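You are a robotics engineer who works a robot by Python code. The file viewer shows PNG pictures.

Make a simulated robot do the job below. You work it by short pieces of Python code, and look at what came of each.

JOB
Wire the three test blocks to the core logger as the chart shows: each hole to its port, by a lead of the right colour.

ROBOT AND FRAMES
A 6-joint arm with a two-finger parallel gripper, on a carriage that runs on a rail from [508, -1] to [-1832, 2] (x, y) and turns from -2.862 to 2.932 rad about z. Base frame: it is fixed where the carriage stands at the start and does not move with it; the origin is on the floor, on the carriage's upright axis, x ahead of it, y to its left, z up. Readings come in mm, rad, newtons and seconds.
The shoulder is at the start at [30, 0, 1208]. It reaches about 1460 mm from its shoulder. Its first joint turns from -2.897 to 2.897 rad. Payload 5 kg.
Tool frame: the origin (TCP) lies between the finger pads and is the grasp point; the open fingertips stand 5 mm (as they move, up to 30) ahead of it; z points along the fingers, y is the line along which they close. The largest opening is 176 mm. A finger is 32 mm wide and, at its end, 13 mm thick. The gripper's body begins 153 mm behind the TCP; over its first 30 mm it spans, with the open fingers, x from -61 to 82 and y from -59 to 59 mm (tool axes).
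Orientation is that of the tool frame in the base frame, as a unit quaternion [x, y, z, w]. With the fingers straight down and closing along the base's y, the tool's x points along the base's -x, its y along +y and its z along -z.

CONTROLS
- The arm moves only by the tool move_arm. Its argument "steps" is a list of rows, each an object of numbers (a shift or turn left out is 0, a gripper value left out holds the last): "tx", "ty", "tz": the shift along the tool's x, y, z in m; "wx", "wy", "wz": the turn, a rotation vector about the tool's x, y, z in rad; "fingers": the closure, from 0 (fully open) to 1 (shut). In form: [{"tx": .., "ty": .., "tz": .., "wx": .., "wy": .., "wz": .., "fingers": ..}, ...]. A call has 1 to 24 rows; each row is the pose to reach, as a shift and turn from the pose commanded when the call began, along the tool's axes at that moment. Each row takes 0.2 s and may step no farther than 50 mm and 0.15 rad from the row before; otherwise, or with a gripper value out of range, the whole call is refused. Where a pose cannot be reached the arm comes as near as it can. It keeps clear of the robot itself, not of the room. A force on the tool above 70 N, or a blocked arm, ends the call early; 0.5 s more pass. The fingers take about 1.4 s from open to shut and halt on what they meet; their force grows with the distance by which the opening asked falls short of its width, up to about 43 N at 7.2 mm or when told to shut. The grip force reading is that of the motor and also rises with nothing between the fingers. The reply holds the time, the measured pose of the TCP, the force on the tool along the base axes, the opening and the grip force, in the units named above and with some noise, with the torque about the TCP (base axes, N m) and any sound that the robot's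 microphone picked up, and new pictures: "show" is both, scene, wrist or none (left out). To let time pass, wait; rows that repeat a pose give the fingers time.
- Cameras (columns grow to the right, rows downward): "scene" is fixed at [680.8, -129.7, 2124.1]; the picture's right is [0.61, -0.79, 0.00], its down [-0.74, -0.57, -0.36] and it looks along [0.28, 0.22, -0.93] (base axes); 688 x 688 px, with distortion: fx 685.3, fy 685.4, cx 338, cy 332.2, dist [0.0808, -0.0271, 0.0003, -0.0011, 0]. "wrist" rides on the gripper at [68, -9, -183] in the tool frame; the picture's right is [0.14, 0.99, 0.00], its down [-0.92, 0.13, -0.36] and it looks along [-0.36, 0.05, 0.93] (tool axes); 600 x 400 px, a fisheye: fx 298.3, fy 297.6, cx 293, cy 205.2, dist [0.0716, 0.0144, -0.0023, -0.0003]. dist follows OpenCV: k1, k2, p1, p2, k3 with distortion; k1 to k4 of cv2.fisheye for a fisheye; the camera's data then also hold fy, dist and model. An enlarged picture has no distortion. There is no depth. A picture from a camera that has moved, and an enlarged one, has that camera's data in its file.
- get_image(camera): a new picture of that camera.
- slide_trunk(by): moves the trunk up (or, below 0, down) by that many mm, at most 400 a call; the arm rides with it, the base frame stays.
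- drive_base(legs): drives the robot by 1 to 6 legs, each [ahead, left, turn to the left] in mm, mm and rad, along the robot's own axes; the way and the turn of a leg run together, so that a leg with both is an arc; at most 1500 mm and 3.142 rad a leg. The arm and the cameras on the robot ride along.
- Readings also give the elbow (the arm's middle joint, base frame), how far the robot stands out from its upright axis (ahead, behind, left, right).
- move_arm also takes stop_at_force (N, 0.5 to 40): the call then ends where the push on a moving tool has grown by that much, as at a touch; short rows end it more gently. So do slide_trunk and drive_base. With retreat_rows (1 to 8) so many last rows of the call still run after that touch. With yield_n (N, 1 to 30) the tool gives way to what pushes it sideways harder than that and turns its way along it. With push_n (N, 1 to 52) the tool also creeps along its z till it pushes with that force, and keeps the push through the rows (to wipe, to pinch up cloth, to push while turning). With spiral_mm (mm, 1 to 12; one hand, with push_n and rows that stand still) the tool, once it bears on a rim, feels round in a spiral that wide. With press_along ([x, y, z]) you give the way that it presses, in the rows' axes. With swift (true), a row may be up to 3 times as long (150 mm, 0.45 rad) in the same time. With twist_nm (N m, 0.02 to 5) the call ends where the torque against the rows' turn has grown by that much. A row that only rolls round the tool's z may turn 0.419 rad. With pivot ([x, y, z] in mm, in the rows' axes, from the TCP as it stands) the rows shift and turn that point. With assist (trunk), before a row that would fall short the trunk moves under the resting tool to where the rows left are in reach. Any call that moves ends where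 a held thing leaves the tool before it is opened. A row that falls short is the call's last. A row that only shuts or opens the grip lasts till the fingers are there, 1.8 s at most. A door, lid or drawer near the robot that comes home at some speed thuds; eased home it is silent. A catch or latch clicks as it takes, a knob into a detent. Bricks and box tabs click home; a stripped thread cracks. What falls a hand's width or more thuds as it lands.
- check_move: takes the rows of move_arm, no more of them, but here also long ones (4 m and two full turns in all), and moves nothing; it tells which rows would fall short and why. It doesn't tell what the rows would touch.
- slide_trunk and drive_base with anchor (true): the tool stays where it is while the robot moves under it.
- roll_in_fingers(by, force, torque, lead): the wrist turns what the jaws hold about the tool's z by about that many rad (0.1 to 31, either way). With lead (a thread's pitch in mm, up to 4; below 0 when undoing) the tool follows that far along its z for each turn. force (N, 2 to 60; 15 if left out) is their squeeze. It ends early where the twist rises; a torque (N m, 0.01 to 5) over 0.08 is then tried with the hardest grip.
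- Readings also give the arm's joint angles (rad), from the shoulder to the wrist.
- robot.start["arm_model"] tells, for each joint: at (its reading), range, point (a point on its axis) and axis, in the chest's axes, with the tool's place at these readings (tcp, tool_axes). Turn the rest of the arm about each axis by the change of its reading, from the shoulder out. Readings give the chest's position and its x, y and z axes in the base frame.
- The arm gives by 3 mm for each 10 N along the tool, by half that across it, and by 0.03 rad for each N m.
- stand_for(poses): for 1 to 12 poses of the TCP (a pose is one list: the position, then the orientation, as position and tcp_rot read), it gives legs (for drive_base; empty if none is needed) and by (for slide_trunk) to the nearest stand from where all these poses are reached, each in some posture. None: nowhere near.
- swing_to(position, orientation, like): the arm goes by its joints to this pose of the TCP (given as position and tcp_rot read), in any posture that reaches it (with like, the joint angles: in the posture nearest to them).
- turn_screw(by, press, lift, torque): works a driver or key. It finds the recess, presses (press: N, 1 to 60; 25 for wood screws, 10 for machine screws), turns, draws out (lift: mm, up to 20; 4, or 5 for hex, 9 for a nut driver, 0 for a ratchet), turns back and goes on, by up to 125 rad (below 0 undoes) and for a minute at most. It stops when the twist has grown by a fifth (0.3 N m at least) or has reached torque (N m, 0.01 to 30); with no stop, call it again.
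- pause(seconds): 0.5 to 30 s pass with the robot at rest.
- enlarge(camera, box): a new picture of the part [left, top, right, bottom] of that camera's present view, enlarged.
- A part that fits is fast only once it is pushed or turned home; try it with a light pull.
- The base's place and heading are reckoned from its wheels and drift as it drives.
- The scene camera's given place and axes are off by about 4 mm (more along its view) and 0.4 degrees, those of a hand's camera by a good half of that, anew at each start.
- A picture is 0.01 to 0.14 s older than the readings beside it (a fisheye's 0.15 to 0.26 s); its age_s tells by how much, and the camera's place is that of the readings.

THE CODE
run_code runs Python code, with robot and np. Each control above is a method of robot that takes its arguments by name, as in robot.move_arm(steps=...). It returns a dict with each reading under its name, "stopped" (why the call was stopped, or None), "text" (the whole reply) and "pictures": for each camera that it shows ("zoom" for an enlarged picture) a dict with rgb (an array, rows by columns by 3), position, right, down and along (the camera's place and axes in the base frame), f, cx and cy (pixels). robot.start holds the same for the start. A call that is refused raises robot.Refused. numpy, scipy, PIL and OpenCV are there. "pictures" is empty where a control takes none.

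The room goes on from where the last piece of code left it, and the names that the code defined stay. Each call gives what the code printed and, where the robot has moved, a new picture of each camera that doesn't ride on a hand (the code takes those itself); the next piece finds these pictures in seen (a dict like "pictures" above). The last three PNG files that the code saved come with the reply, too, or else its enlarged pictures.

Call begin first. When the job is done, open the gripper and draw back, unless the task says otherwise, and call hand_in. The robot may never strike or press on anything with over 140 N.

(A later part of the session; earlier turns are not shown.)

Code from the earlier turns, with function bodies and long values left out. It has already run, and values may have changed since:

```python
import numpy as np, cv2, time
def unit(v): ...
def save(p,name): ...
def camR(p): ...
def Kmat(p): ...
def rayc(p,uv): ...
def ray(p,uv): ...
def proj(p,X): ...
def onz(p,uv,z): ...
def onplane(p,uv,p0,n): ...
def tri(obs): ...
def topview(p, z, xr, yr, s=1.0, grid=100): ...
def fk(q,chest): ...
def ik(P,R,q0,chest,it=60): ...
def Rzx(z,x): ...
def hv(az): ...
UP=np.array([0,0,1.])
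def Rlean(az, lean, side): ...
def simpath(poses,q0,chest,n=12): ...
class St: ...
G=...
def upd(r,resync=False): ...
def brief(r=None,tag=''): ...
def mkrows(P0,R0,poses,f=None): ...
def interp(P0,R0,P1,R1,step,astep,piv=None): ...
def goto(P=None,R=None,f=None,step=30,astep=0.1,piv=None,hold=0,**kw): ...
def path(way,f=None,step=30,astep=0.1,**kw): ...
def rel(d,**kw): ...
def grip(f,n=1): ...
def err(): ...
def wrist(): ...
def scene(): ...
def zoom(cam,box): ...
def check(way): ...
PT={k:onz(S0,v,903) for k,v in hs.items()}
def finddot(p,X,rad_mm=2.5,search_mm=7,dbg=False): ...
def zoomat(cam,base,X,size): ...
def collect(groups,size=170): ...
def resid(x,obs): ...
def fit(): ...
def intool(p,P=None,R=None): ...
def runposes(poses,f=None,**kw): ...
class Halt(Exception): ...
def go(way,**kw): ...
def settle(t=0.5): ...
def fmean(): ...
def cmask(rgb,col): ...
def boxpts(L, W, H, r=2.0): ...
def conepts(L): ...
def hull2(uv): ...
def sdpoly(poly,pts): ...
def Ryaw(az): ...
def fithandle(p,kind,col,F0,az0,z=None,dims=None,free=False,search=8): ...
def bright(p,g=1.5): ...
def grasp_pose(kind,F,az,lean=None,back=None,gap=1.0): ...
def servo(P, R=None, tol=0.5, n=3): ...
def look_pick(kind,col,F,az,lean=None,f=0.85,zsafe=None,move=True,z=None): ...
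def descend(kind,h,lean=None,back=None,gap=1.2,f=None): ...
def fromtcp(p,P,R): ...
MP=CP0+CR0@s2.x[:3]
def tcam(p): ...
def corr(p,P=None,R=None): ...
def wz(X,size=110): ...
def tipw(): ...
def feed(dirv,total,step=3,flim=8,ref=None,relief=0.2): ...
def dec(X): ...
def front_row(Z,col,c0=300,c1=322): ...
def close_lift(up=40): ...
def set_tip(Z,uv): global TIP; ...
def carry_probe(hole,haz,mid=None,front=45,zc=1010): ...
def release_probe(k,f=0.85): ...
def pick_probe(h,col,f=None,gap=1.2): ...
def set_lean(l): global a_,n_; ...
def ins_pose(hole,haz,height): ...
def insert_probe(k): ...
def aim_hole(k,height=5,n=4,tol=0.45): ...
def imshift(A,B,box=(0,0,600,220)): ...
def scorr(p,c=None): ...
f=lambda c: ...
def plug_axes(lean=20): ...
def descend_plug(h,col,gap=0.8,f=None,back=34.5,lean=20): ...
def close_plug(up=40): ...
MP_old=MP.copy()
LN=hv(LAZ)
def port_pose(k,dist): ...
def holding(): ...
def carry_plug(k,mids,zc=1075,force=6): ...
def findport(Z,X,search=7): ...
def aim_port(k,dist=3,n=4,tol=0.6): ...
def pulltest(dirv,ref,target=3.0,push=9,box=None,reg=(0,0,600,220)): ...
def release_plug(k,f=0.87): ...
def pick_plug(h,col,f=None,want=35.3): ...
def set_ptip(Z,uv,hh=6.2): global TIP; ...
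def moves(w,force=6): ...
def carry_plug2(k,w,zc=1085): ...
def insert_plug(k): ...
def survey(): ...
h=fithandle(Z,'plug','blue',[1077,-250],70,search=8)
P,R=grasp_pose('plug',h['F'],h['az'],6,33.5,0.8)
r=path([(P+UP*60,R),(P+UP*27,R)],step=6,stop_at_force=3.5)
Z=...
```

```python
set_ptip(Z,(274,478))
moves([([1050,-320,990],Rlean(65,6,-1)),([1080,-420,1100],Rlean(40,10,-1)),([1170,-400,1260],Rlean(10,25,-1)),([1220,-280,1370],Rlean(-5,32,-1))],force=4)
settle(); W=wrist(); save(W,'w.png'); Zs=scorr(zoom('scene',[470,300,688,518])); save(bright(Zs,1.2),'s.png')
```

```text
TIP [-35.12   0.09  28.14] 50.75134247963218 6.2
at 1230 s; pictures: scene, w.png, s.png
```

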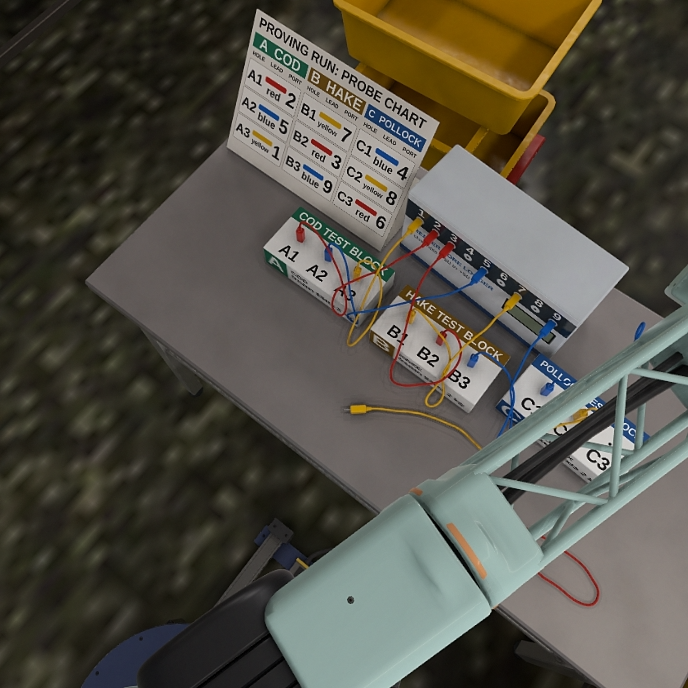

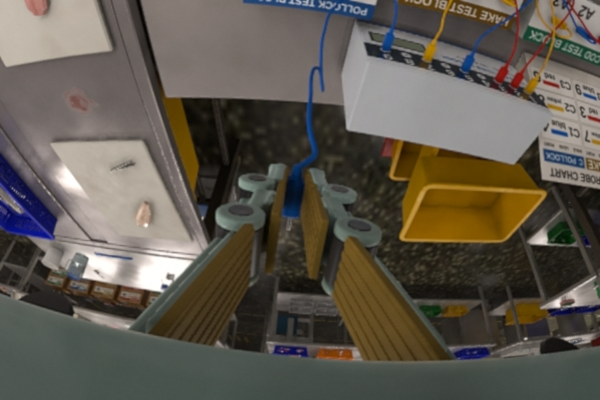

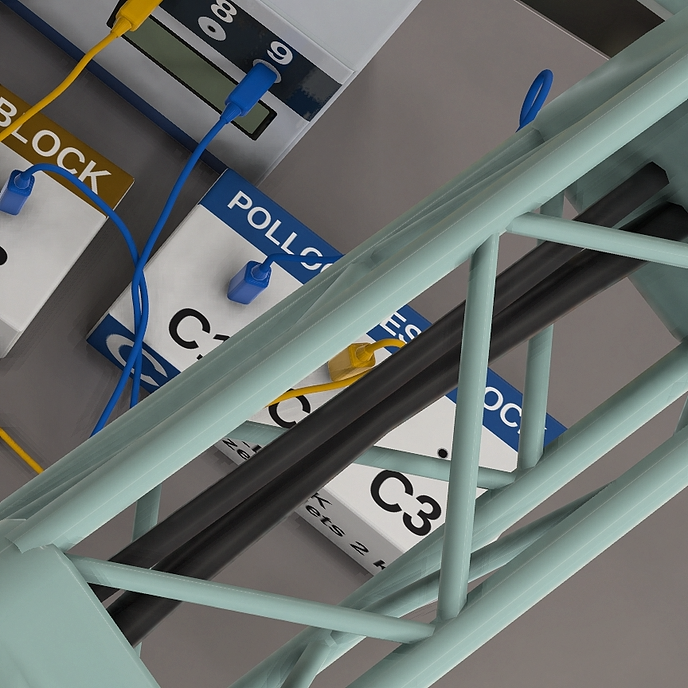

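```python
moves([([1170,-130,1350],Rlean(-5,25,-1)),([1030,-20,1260],Rlean(-5,10,-1)),([930,20,1130],Rlean(-5,6,-1))],force=4)
settle(); W=wrist(); save(W,'w.png'); Zs=scorr(zoom('scene',[400,280,640,520])); save(bright(Zs,1.2),'s.png')
```

```text
at 1253 s; pictures: scene, w.png, s.png
```

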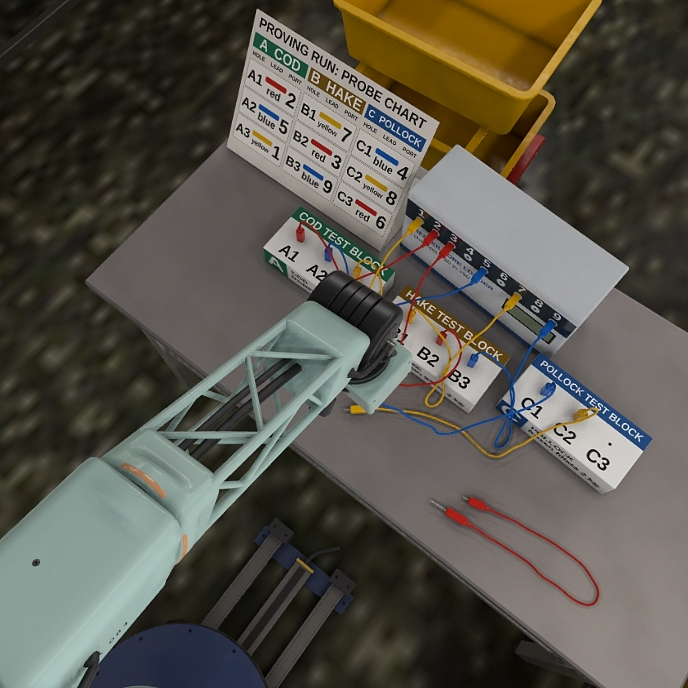

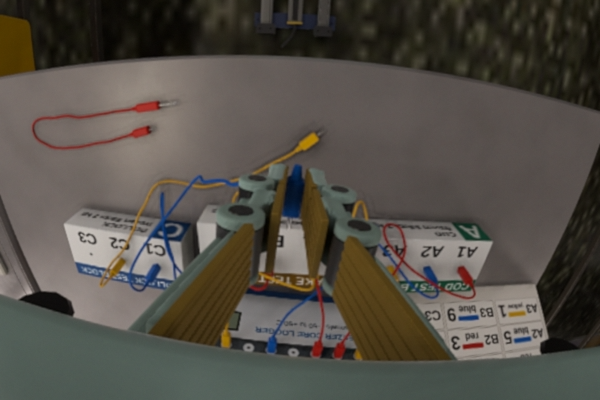

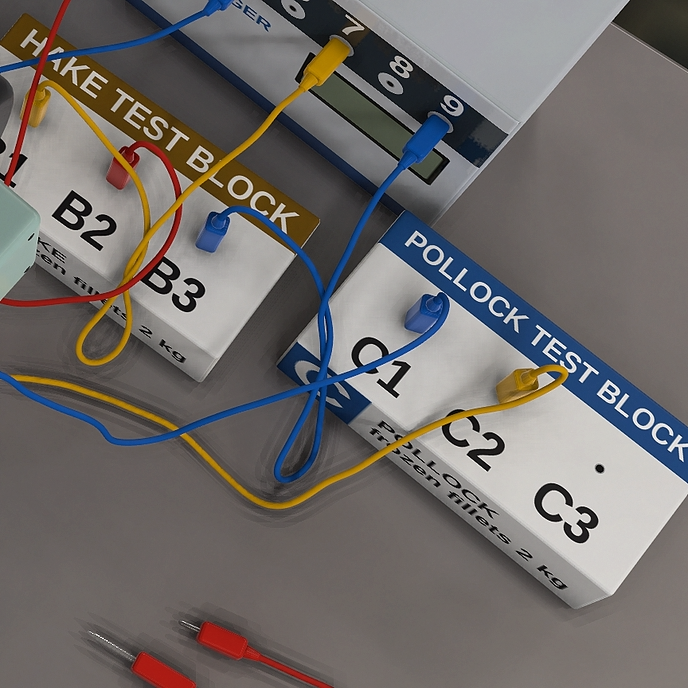

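```python
def carry_plug3(k,w,zc=1095,dist=10):
    P,R=port_pose(k,dist); A=P-LN*3
    moves([(np.array(a,float),R if b is None else b) for a,b in w]+[(np.r_[A[:2],zc],R),(A+UP*25,R),(P,R)],force=4.5)
    settle(); upd(G.last,True); brief(); W=wrist(); save(W,'w.png')
carry_plug3('4',[([1050,40,1120],None),([1150,42,1105],None)])
aim_port('4',n=1)
```

```text
t 1271.1 P [1236.4, 40.1, 1023.5] F [-0.4, 0.5, -0.4] w 14.0 g 42.6 stop None
 aim 4 [1282.13   36.06  998.62] zv 998.4 sc 0.69 ax 5.0 lat [-0.   -0.02 -0.44]
at 1272 s; pictures: scene, w.png, z.png
```

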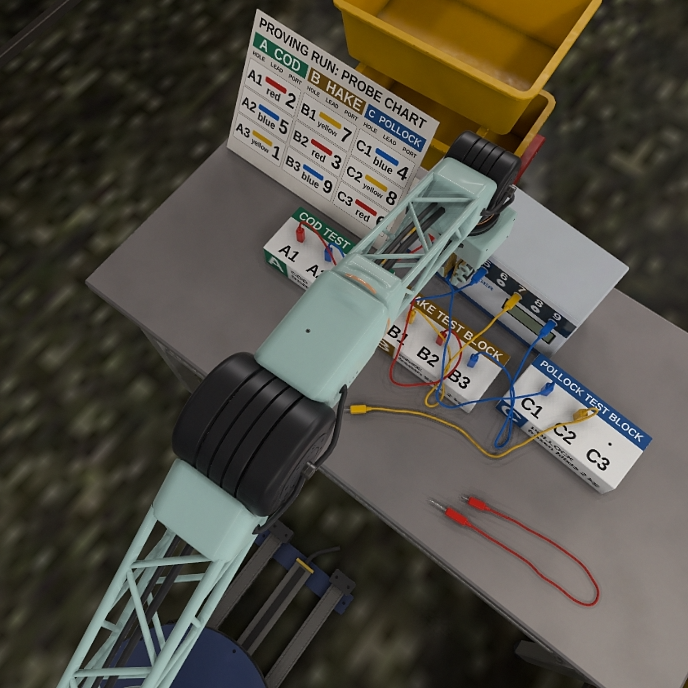

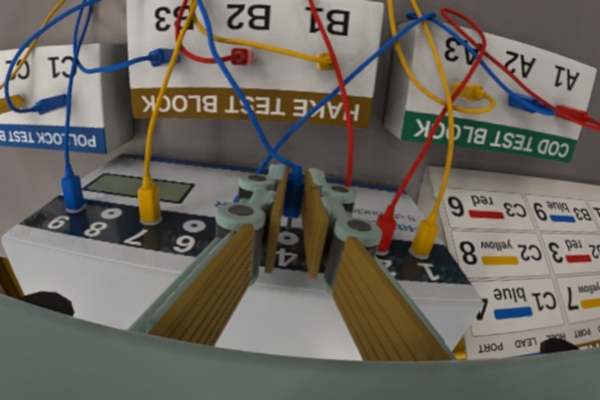

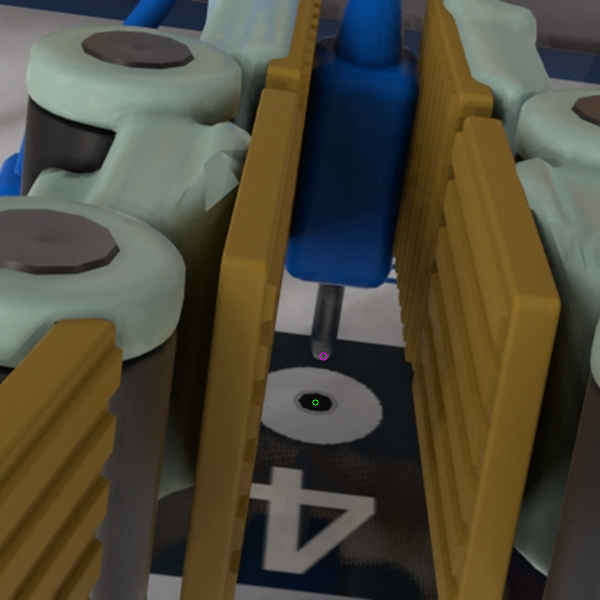

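```python
insert_plug('4')
```

```text
aim 4 [1282.13   36.05  998.64] zv 998.4 sc 0.69 ax 4.0 lat [-0.   -0.03 -0.42]
 aim 4 [1282.11   35.82  998.16] zv 997.2 sc 0.66 ax 1.4 lat [0.01 0.11 0.92]
 aim 4 [1282.14   36.17  998.99] zv 999.3 sc 0.64 ax -0.6 lat [-0.01 -0.12 -0.15]
  depth -1.2 off [0.11 1.23 1.15] F [-0.37 -0.03 -0.08]
  depth 0.6 off [-0.   -0.01  1.55] F [-0.26  0.02 -0.21]
  depth 2.0 off [ 0.04  0.47 -0.22] F [-0.6  -0.96 -1.38]
  depth 3.7 off [-0.02 -0.25 -0.08] F [-1.73 -0.42 -2.08]
  depth 5.0 off [ 0.01  0.07 -1.18] F [-2.09 -0.99 -2.81]
  depth 6.5 off [0.05 0.53 0.12] F [-1.68 -1.13 -3.14]
  depth 8.2 off [-0.03 -0.31 -0.68] F [-4.42 -0.35 -1.72]
  depth 8.7 off [-0.02 -0.27 -0.68] F [-6.03 -0.16 -1.22]
  depth 10.2 off [-0.01 -0.08 -0.36] F [-7.95  0.48 -1.35]
  depth 10.6 off [-0.01 -0.14 -0.43] F [-9.    0.53 -1.31]
   >> ['heard: snap']
  depth 13.5 off [-0.   -0.01  0.42] F [-7.03  0.58  0.09]
  depth 14.1 off [-0.01 -0.09  0.42] F [-6.87  1.6  -0.43]
  depth 14.0 off [ 0.04  0.46 -0.38] F [-7.63  2.1  -0.2 ]
  depth 14.0 off [ 0.04  0.41 -0.43] F [-12.66   2.19   0.18]
at 1289 s; pictures: scene, z.png, z2.png
```

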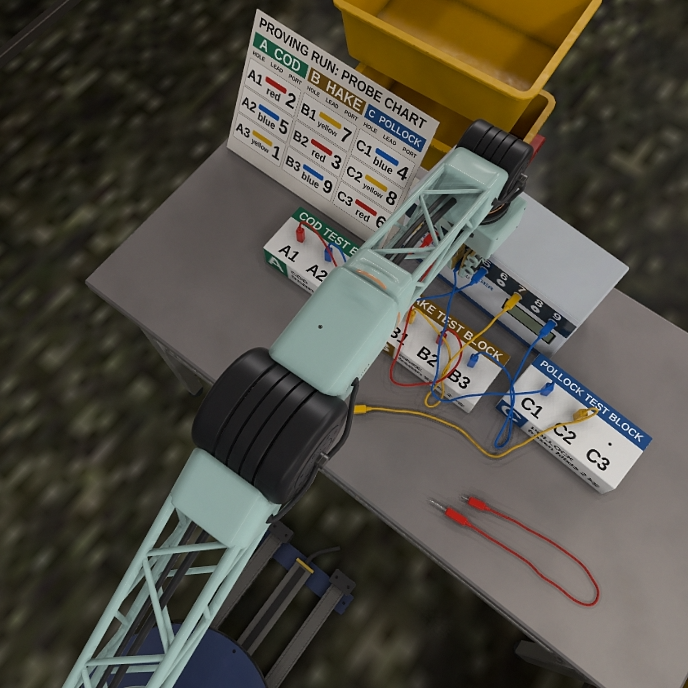

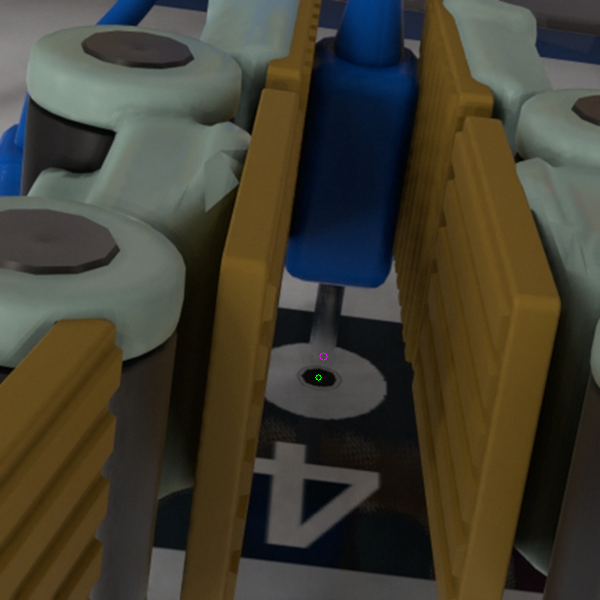

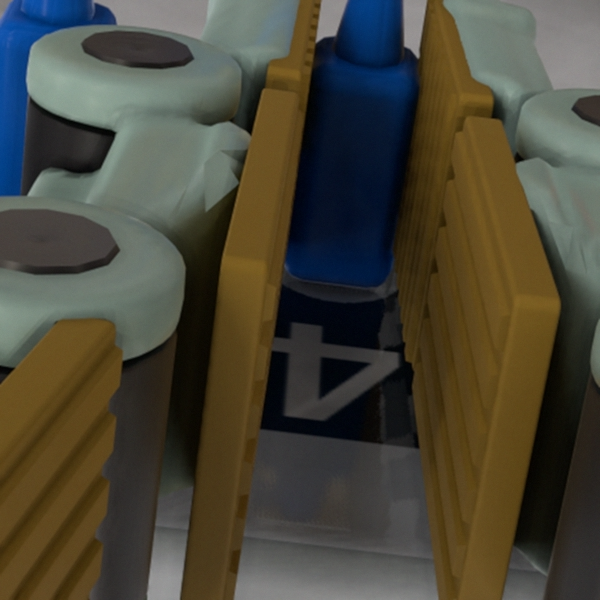

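```python
release_plug('4',f=0.88)
MP_new=MP.copy(); MP=MP_old.copy(); set_lean(45)
go([(G.P+UP*40,None),([980,-220,1150],Rlean(0,0,-1)),([960,-240,1100],Rlean(93,0,1))])
h=look_pick('probe','red',[911,-195],96,zsafe=1000,f=0.86)
Z=pick_probe(h,'red',gap=0.6)
```

```text
pull depth 14.0->13.9 F [ 4.08 -0.35  2.15] picture shift px (-1, 3, 0.91)
  pushed [-9.64  0.68  2.54] (0, 1, 0.97)
  rest depth 14.0 F [-0.57  0.13  2.01]
 t 1297.0 P [1259.5, 38.6, 1021.5] F [-0.2, -0.6, 0.2] w 20.5 g 0.0 stop None
fit [ 909.99 -194.48  856.5 ] 96.2 fill 0.992
at grasp, residual [ 0.45  0.24 -0.48] F [-0.7, -0.6, 0.1]
front row 267
closed t 1320.7 P [913.4, -231.1, 882.9] F [0.4, 0.0, 0.1] w 13.9 g 43.0 stop None
lifted t 1322.0 P [913.0, -231.3, 923.6] F [-0.6, -0.4, 0.1] w 13.9 g 42.9 stop None
front row 268
at 1322 s; pictures: scene, z2.png, w.png, z.png
```

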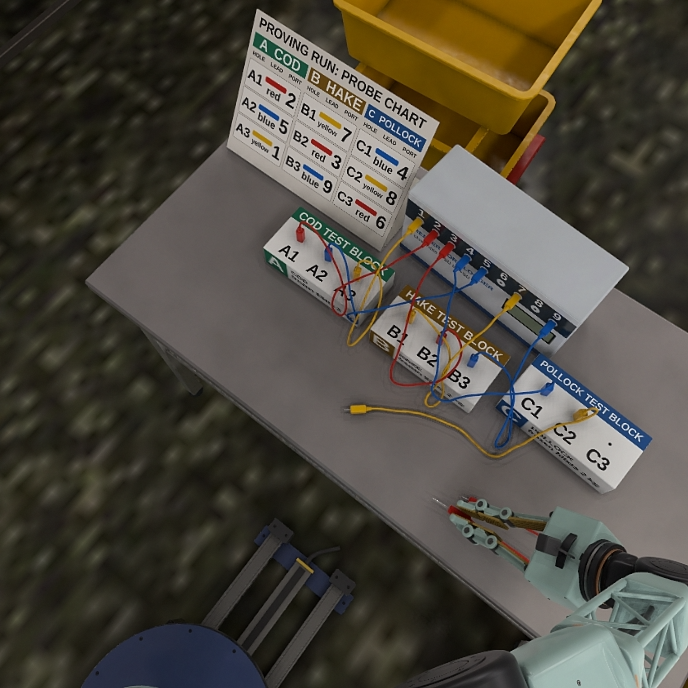

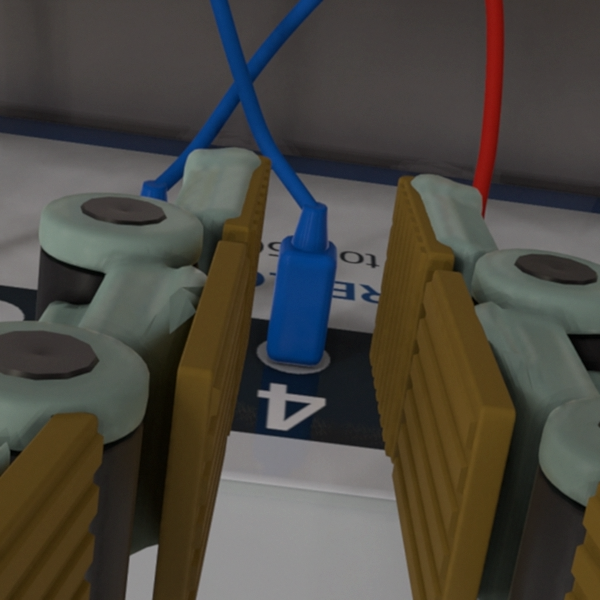

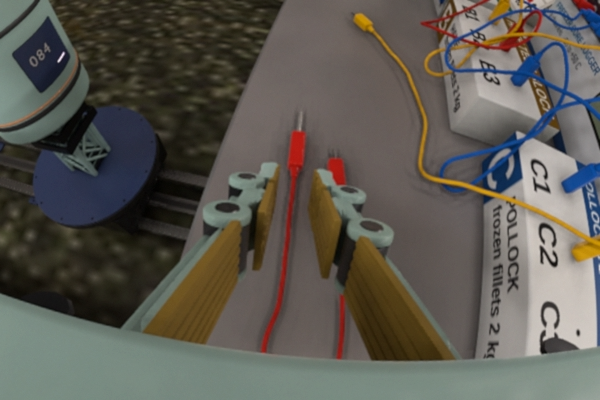

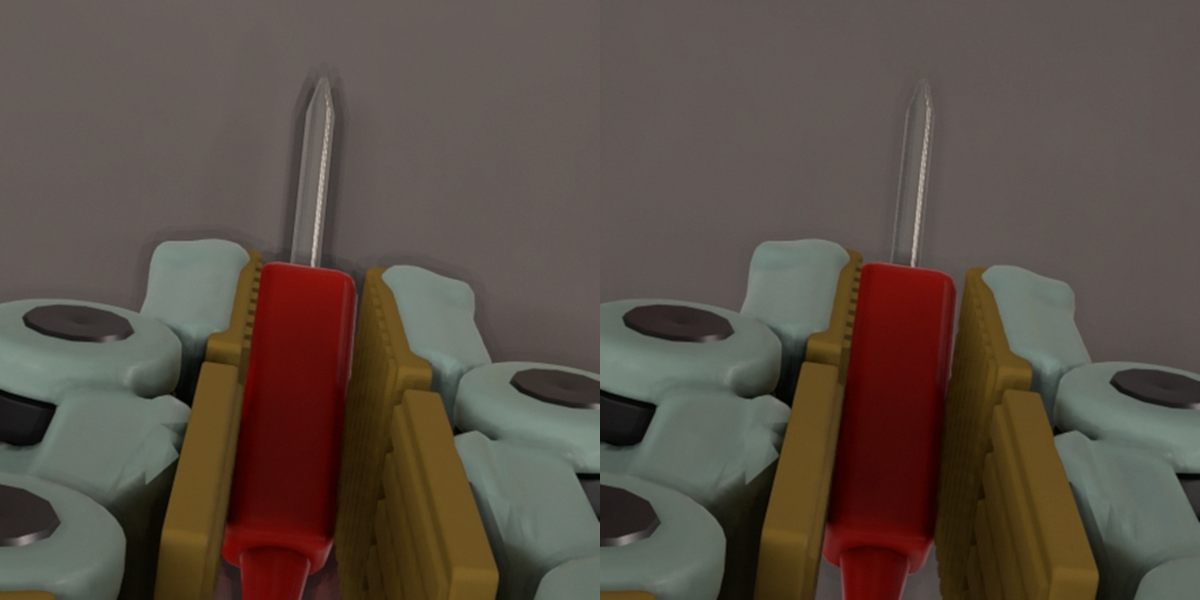

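```python
set_tip(Z,(324,76))
carry_probe('C3',-47,zc=1020); upd(G.last,True); print(G.last['joint angles'])
aim_hole('C3',n=1)
```

```text
TIP [31.32 -0.72 68.25] [61.22 -0.72  5.71]
 t 1330.4 P [1149.0, -332.3, 995.1] F [0.0, -0.7, 0.5] w 13.9 g 42.3 stop None
[0.209, 0.675, 0.0, 1.768, -1.534, 0.419, 1.993]
 aim C3 [1171.86 -355.4   915.3 ] e [ 5.94 -3.43 -4.22]
at 1331 s; pictures: scene, w.png, z.png
```

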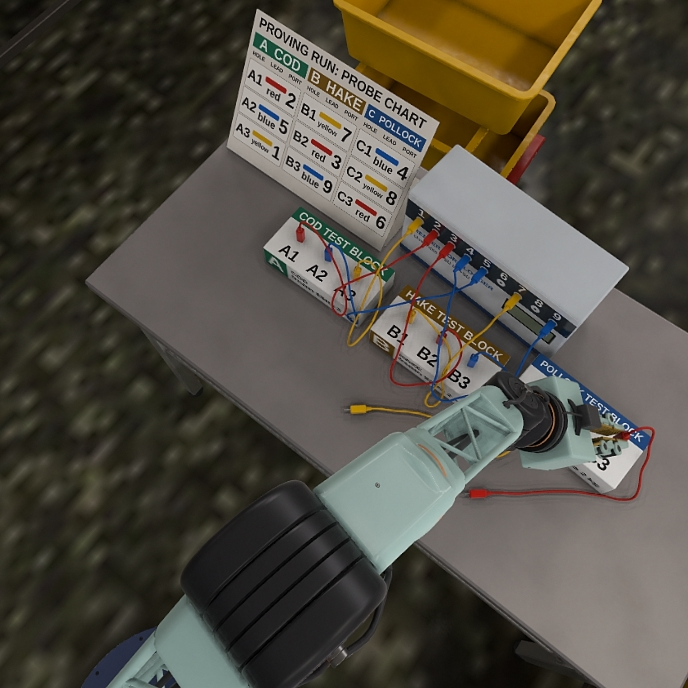

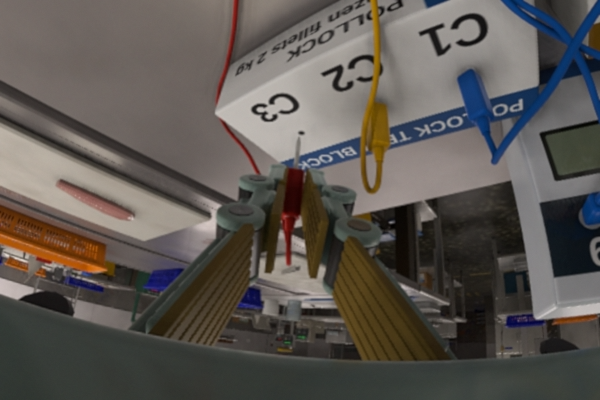

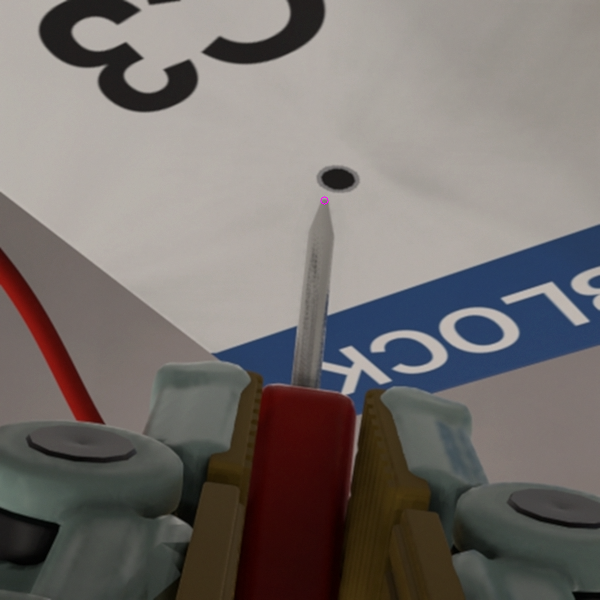

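```python
insert_probe('C3')
```

```text
aim C3 [1171.88 -355.4   915.3 ] e [ 5.95 -3.43 -5.22]
 aim C3 [1172.94 -354.53  915.3 ] e [ 0.22 -0.07  0.08]
  depth -1.1 off [-0.42  0.87  0.  ] F [0.15 0.07 0.08]
  depth 3.4 off [-0.32  0.8   0.  ] F [-0.73 -0.36  0.19]
  depth 7.6 off [-1.71  0.78  0.  ] F [-1.34 -0.79  0.38]
  depth 11.8 off [-0.65  0.9   0.  ] F [-0.8  -0.43  0.41]
  depth 15.2 off [-1.77  1.25  0.  ] F [-1.54 -1.33  2.  ]
  depth 18.7 off [-0.9   0.55  0.  ] F [-1.41  1.18  2.71]
  depth 21.5 off [-1.59  2.07  0.  ] F [-0.9   1.27  6.13]
  depth 22.2 off [-0.91 -0.02  0.  ] F [-1.03 -0.36  6.07]
  depth 26.2 off [-1.92  0.25  0.  ] F [-0.12 -0.57  5.85]
  depth 27.3 off [-1.23  0.8   0.  ] F [ 0.65 -0.91  5.85]
  depth 30.8 off [-1.07  0.18  0.  ] F [-0.97  0.03  5.25]
   >> ['heard: snap']
  depth 31.8 off [-1.21  0.86  0.  ] F [ 0.2  -0.07  4.04]
  depth 33.8 off [-0.9   0.45  0.  ] F [0.69 0.56 3.  ]
  depth 33.8 off [-0.47  0.37  0.  ] F [ 2.95 -0.2   5.83]
  depth 33.5 off [-0.22 -0.54  0.  ] F [ 2.52 -1.84 10.37]
  depth 33.6 off [ 0.04 -0.56  0.  ] F [-0.76 -1.   16.13]
at 1354 s; pictures: scene, z.png, z2.png
```

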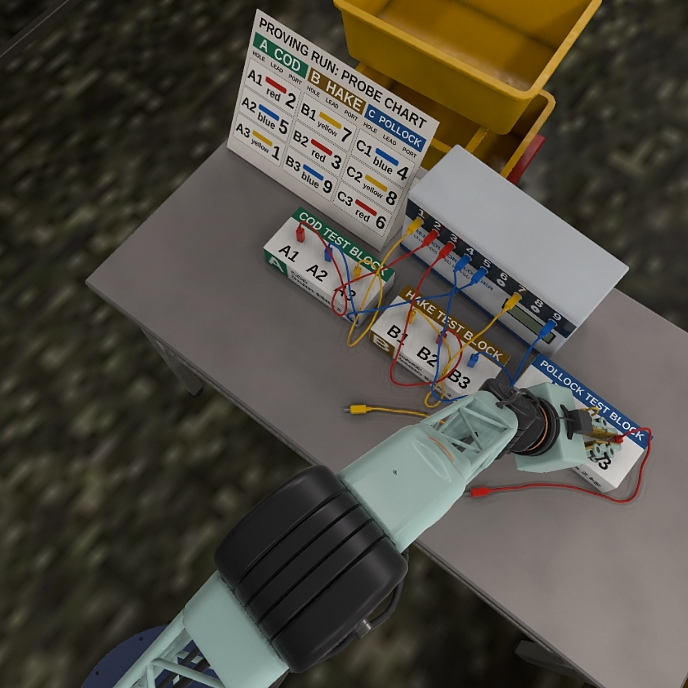

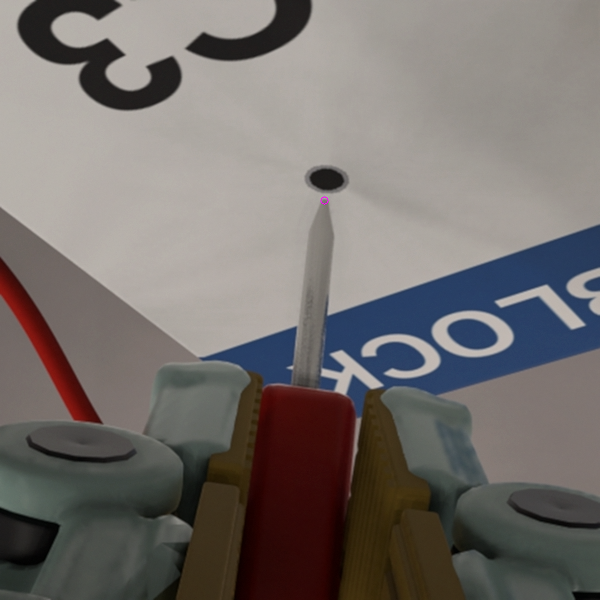

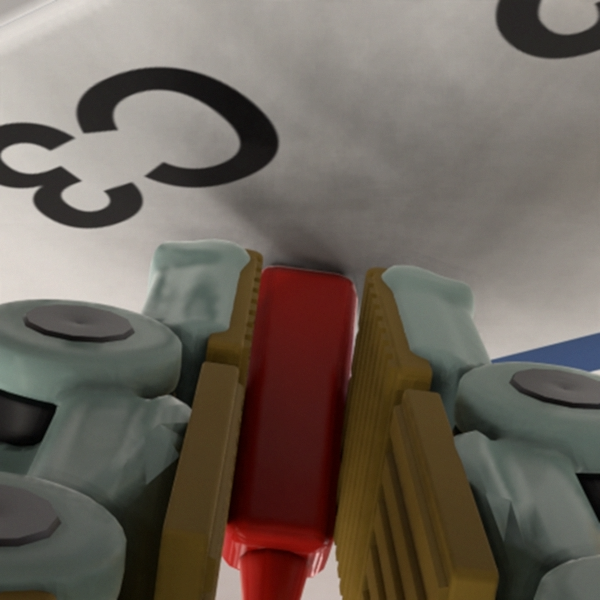

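```python
release_probe('C3'); upd(G.last,True)
MP=MP_new.copy()
go([(G.P+UP*60+[-30,0,0],None),([960,-200,1130],Rlean(0,0,-1)),([900,250,1150],Rlean(60,0,-1))])
survey()
```

```text
pull depth 33.6->34.8 F [ 1.64 -0.69 -2.85] picture shift px (7, -6, 0.92)
  pushed [ 2.69 -1.04  9.07] (3, 2, 0.97)
  rest depth 34.2 F [ 3.82 -1.51  2.98]
 t 1367.3 P [1154.5, -335.2, 951.2] F [0.3, -0.3, -0.2] w 26.8 g 0.2 stop None
at 1377 s; pictures: scene, z2.png, z.png
```

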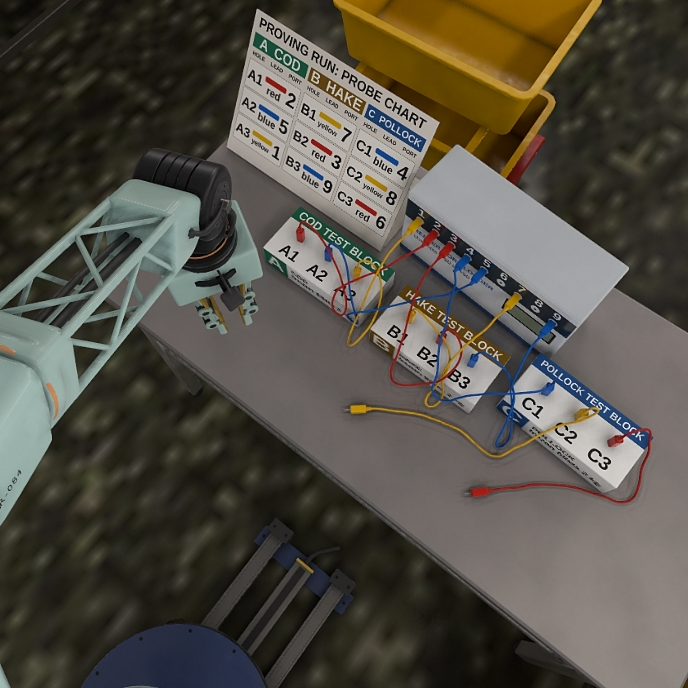

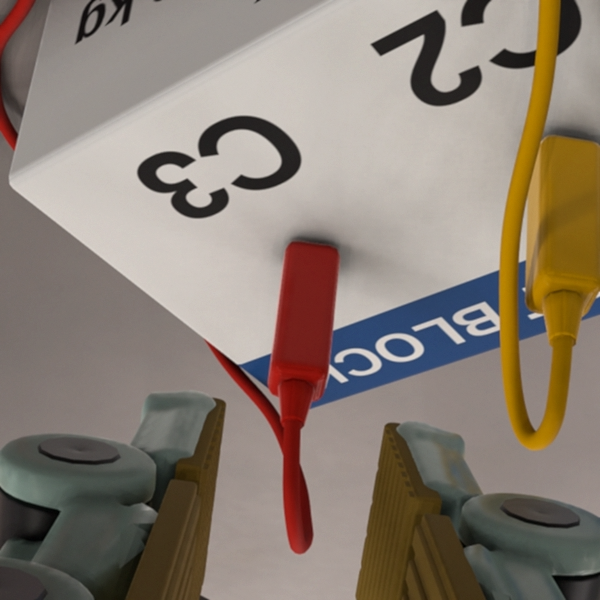

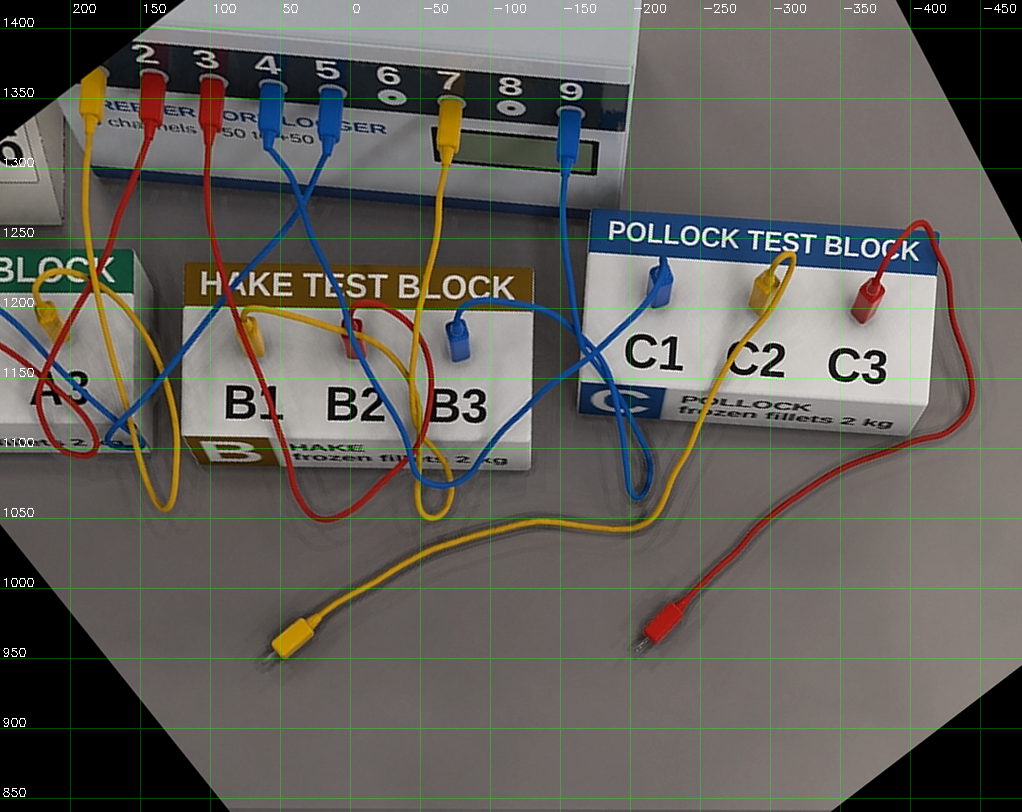

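```python
h=look_pick('plug','yellow',[957,53],130,lean=6,f=0.85,zsafe=1100)
Z=pick_plug(h,'yellow')
```

```text
fit [953.73  52.63 856.5 ] 130.4 fill 0.978
at grasp, residual [-0.21 -1.07 -0.59] F [0.2, 0.2, -0.4]
front row 383 back 34.0
   >> ["stopped in row 3: the force on the tool changed by as much as was asked; the commanded pose now lies on the row's line, as far along as the tool got"]
STOPPED: stopped in row 3: the force on the tool changed by as much as was asked; the commanded pose now lies on the row's line, as far along as the tool got
touch z 881.3
closed t 1391.7 P [968.6, 35.2, 881.2] F [-0.6, 0.0, -0.3] w 13.9 g 42.6 stop None
lifted t 1392.7 P [969.0, 34.6, 907.5] F [-0.3, 0.1, 0.3] w 13.9 g 41.6 stop None
front row 401 (first good one: 392)
at 1393 s; pictures: scene, w.png, z.png
```

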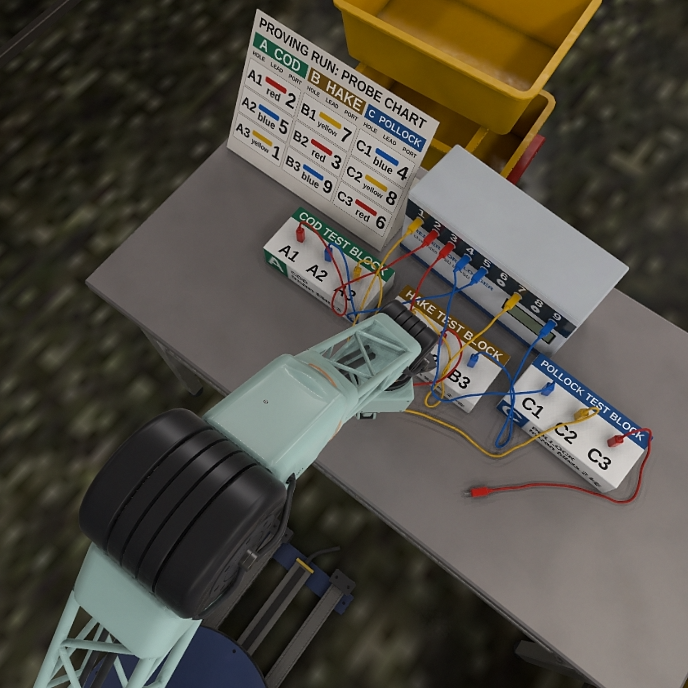

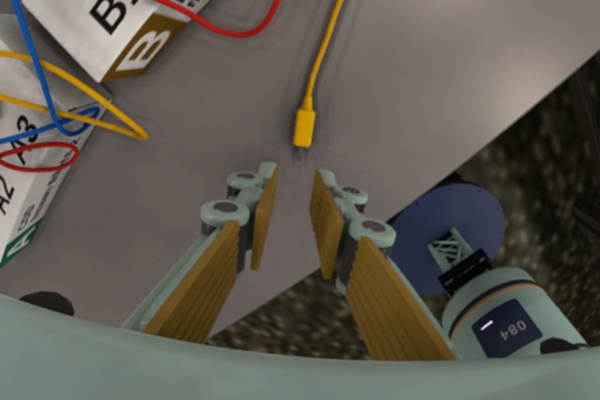

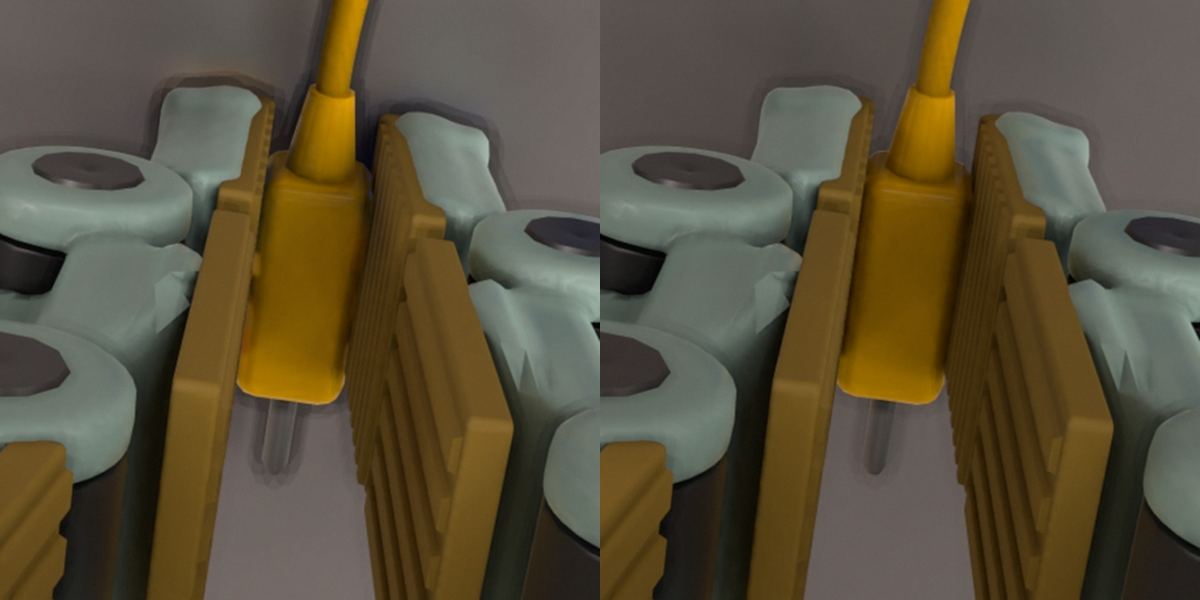

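```python
set_ptip(Z,(273,472))
for k in '68': PT[k][2]=999.0
carry_plug3('8',[([915,10,1000],Rlean(120,6,-1)),([925,-60,1140],Rlean(70,6,-1)),([1050,-100,1150],Rlean(15,6,-1)),([1150,-108,1115],None)])
aim_port('8',n=1)
```

```text
TIP [-34.21  -0.16  28.04] 49.83557609410856 6.2
 t 1423.1 P [1219.9, -111.1, 1022.7] F [-0.1, 0.6, -0.7] w 13.9 g 42.6 stop None
 aim 8 [1268.39 -114.92  999.03] zv 999.4 sc 0.67 ax 8.7 lat [0.07 0.78 0.67]
at 1424 s; pictures: scene, w.png, z.png
```

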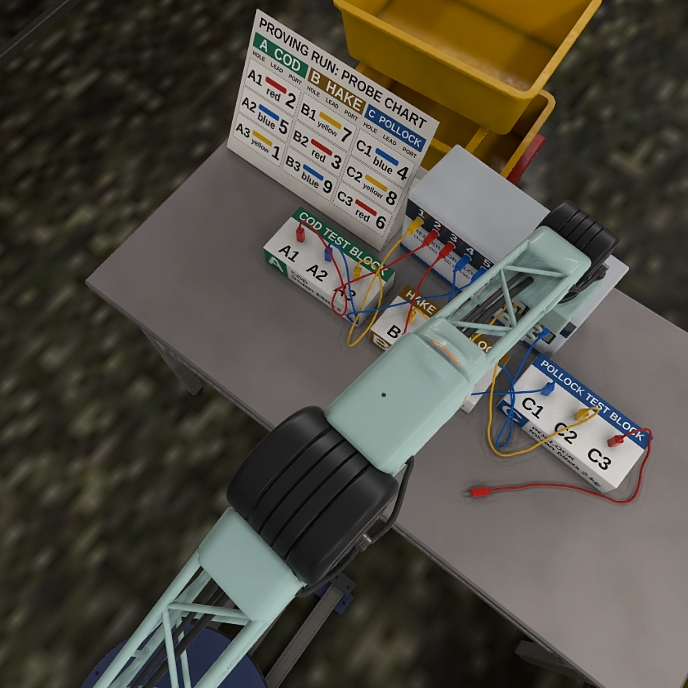

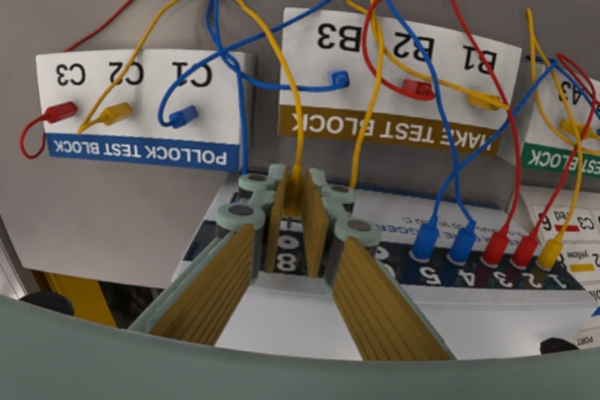

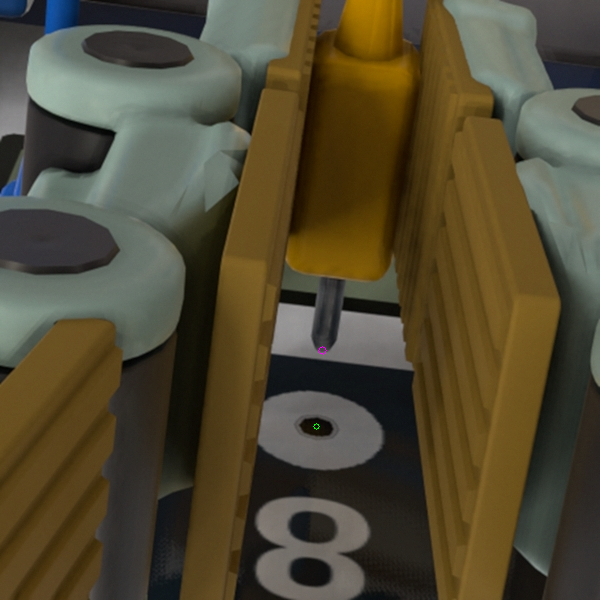

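```python
insert_plug('8')
```

```text
aim 8 [1268.4  -114.91  999.03] zv 999.4 sc 0.66 ax 7.7 lat [0.07 0.79 0.67]
 aim 8 [1268.35 -115.41  998.8 ] zv 998.8 sc 0.61 ax 1.1 lat [0.02 0.22 1.26]
 aim 8 [1268.42 -114.62  999.59] zv 1000.8 sc 0.64 ax -1.1 lat [-0.07 -0.79  0.45]
 aim 8 [1268.28 -116.2   998.98] zv 999.2 sc 0.65 ax 0.5 lat [-0.   -0.03 -0.97]
  depth -2.9 off [0.07 0.77 0.07] F [-0.13 -0.19 -0.52]
  depth -0.3 off [-0.05 -0.6  -0.03] F [-0.21  0.11 -0.48]
  depth 1.6 off [0.04 0.48 1.07] F [-0.54  0.16 -0.14]
  depth 2.8 off [0.07 0.81 1.36] F [-0.87  0.86 -2.16]
  depth 6.0 off [0.07 0.73 0.55] F [-2.18  2.76 -0.89]
  depth 7.2 off [0.11 1.23 0.25] F [-2.1   2.96 -0.95]
  depth 7.6 off [0.17 1.85 0.78] F [-3.98  1.33 -0.92]
  depth 10.0 off [0.11 1.2  0.74] F [-6.43  0.46 -0.81]
  depth 10.4 off [0.11 1.19 0.74] F [-7.26 -0.12 -0.02]
  depth 10.5 off [0.05 0.55 0.96] F [-9.34  0.61  0.88]
  depth 13.3 off [ 0.1   1.12 -0.46] F [-7.24  0.8   0.7 ]
   >> ['heard: snap']
  depth 13.8 off [0.01 0.07 0.64] F [-7.    1.18  0.46]
  depth 15.5 off [ 0.22  2.37 -0.03] F [-9.92  0.76  0.05]
  depth 15.6 off [0.21 2.36 0.07] F [-13.37   0.03   0.36]
at 1443 s; pictures: scene, z.png, z2.png
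```

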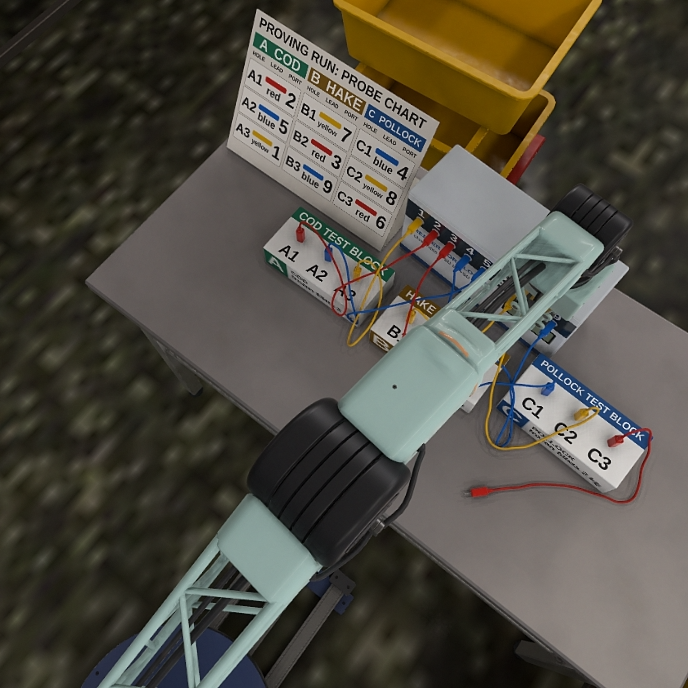

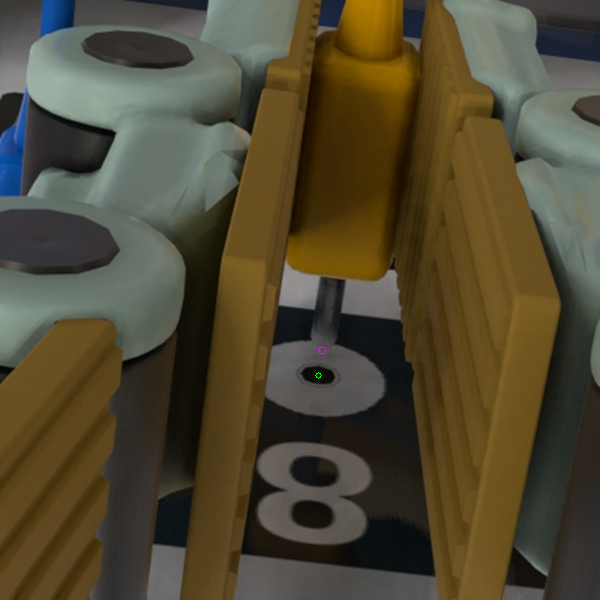

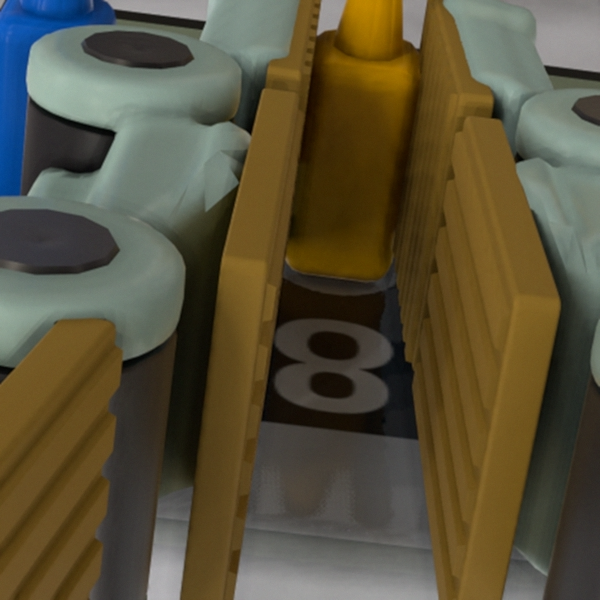

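```python
release_plug('8',f=0.88)
go([(G.P+UP*35,None),([930,-200,1150],Rlean(60,6,-1))])
h=look_pick('plug','red',[963,-213],139,lean=6,f=0.85,zsafe=1100); print(G.last['joint angles'])
Z=pick_plug(h,'red')
```

```text
pull depth 15.6->15.6 F [ 3.28 -0.92 -2.85] picture shift px (0, 2, 0.96)
  pushed [-10.43   1.11  -2.85] (0, 0, 0.99)
  rest depth 15.5 F [-1.54 -0.02 -1.35]
 t 1449.4 P [1247.2, -111.6, 1023.3] F [-0.9, 0.4, 0.3] w 20.6 g 0.1 stop None
fit [ 965.05 -213.08  856.5 ] 135.6 fill 0.986
[0.291, 0.649, 0.0, 1.759, 0.054, 0.831, -2.752]
at grasp, residual [-0.23 -1.02 -0.39] F [0.3, 0.0, -0.4]
front row 386 back 34.4
   >> ["stopped in row 3: the force on the tool changed by as much as was asked; the commanded pose now lies on the row's line, as far along as the tool got"]
STOPPED: stopped in row 3: the force on the tool changed by as much as was asked; the commanded pose now lies on the row's line, as far along as the tool got
touch z 880.9
closed t 1473.3 P [980.7, -227.1, 880.8] F [-0.2, 0.0, -0.3] w 14.2 g 42.3 stop None
lifted t 1474.4 P [980.9, -227.8, 905.2] F [-0.4, -0.4, 0.1] w 14.2 g 42.5 stop None
front row 392 (first good one: 392)
at 1475 s; pictures: scene, z2.png, w.png, z.png
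```

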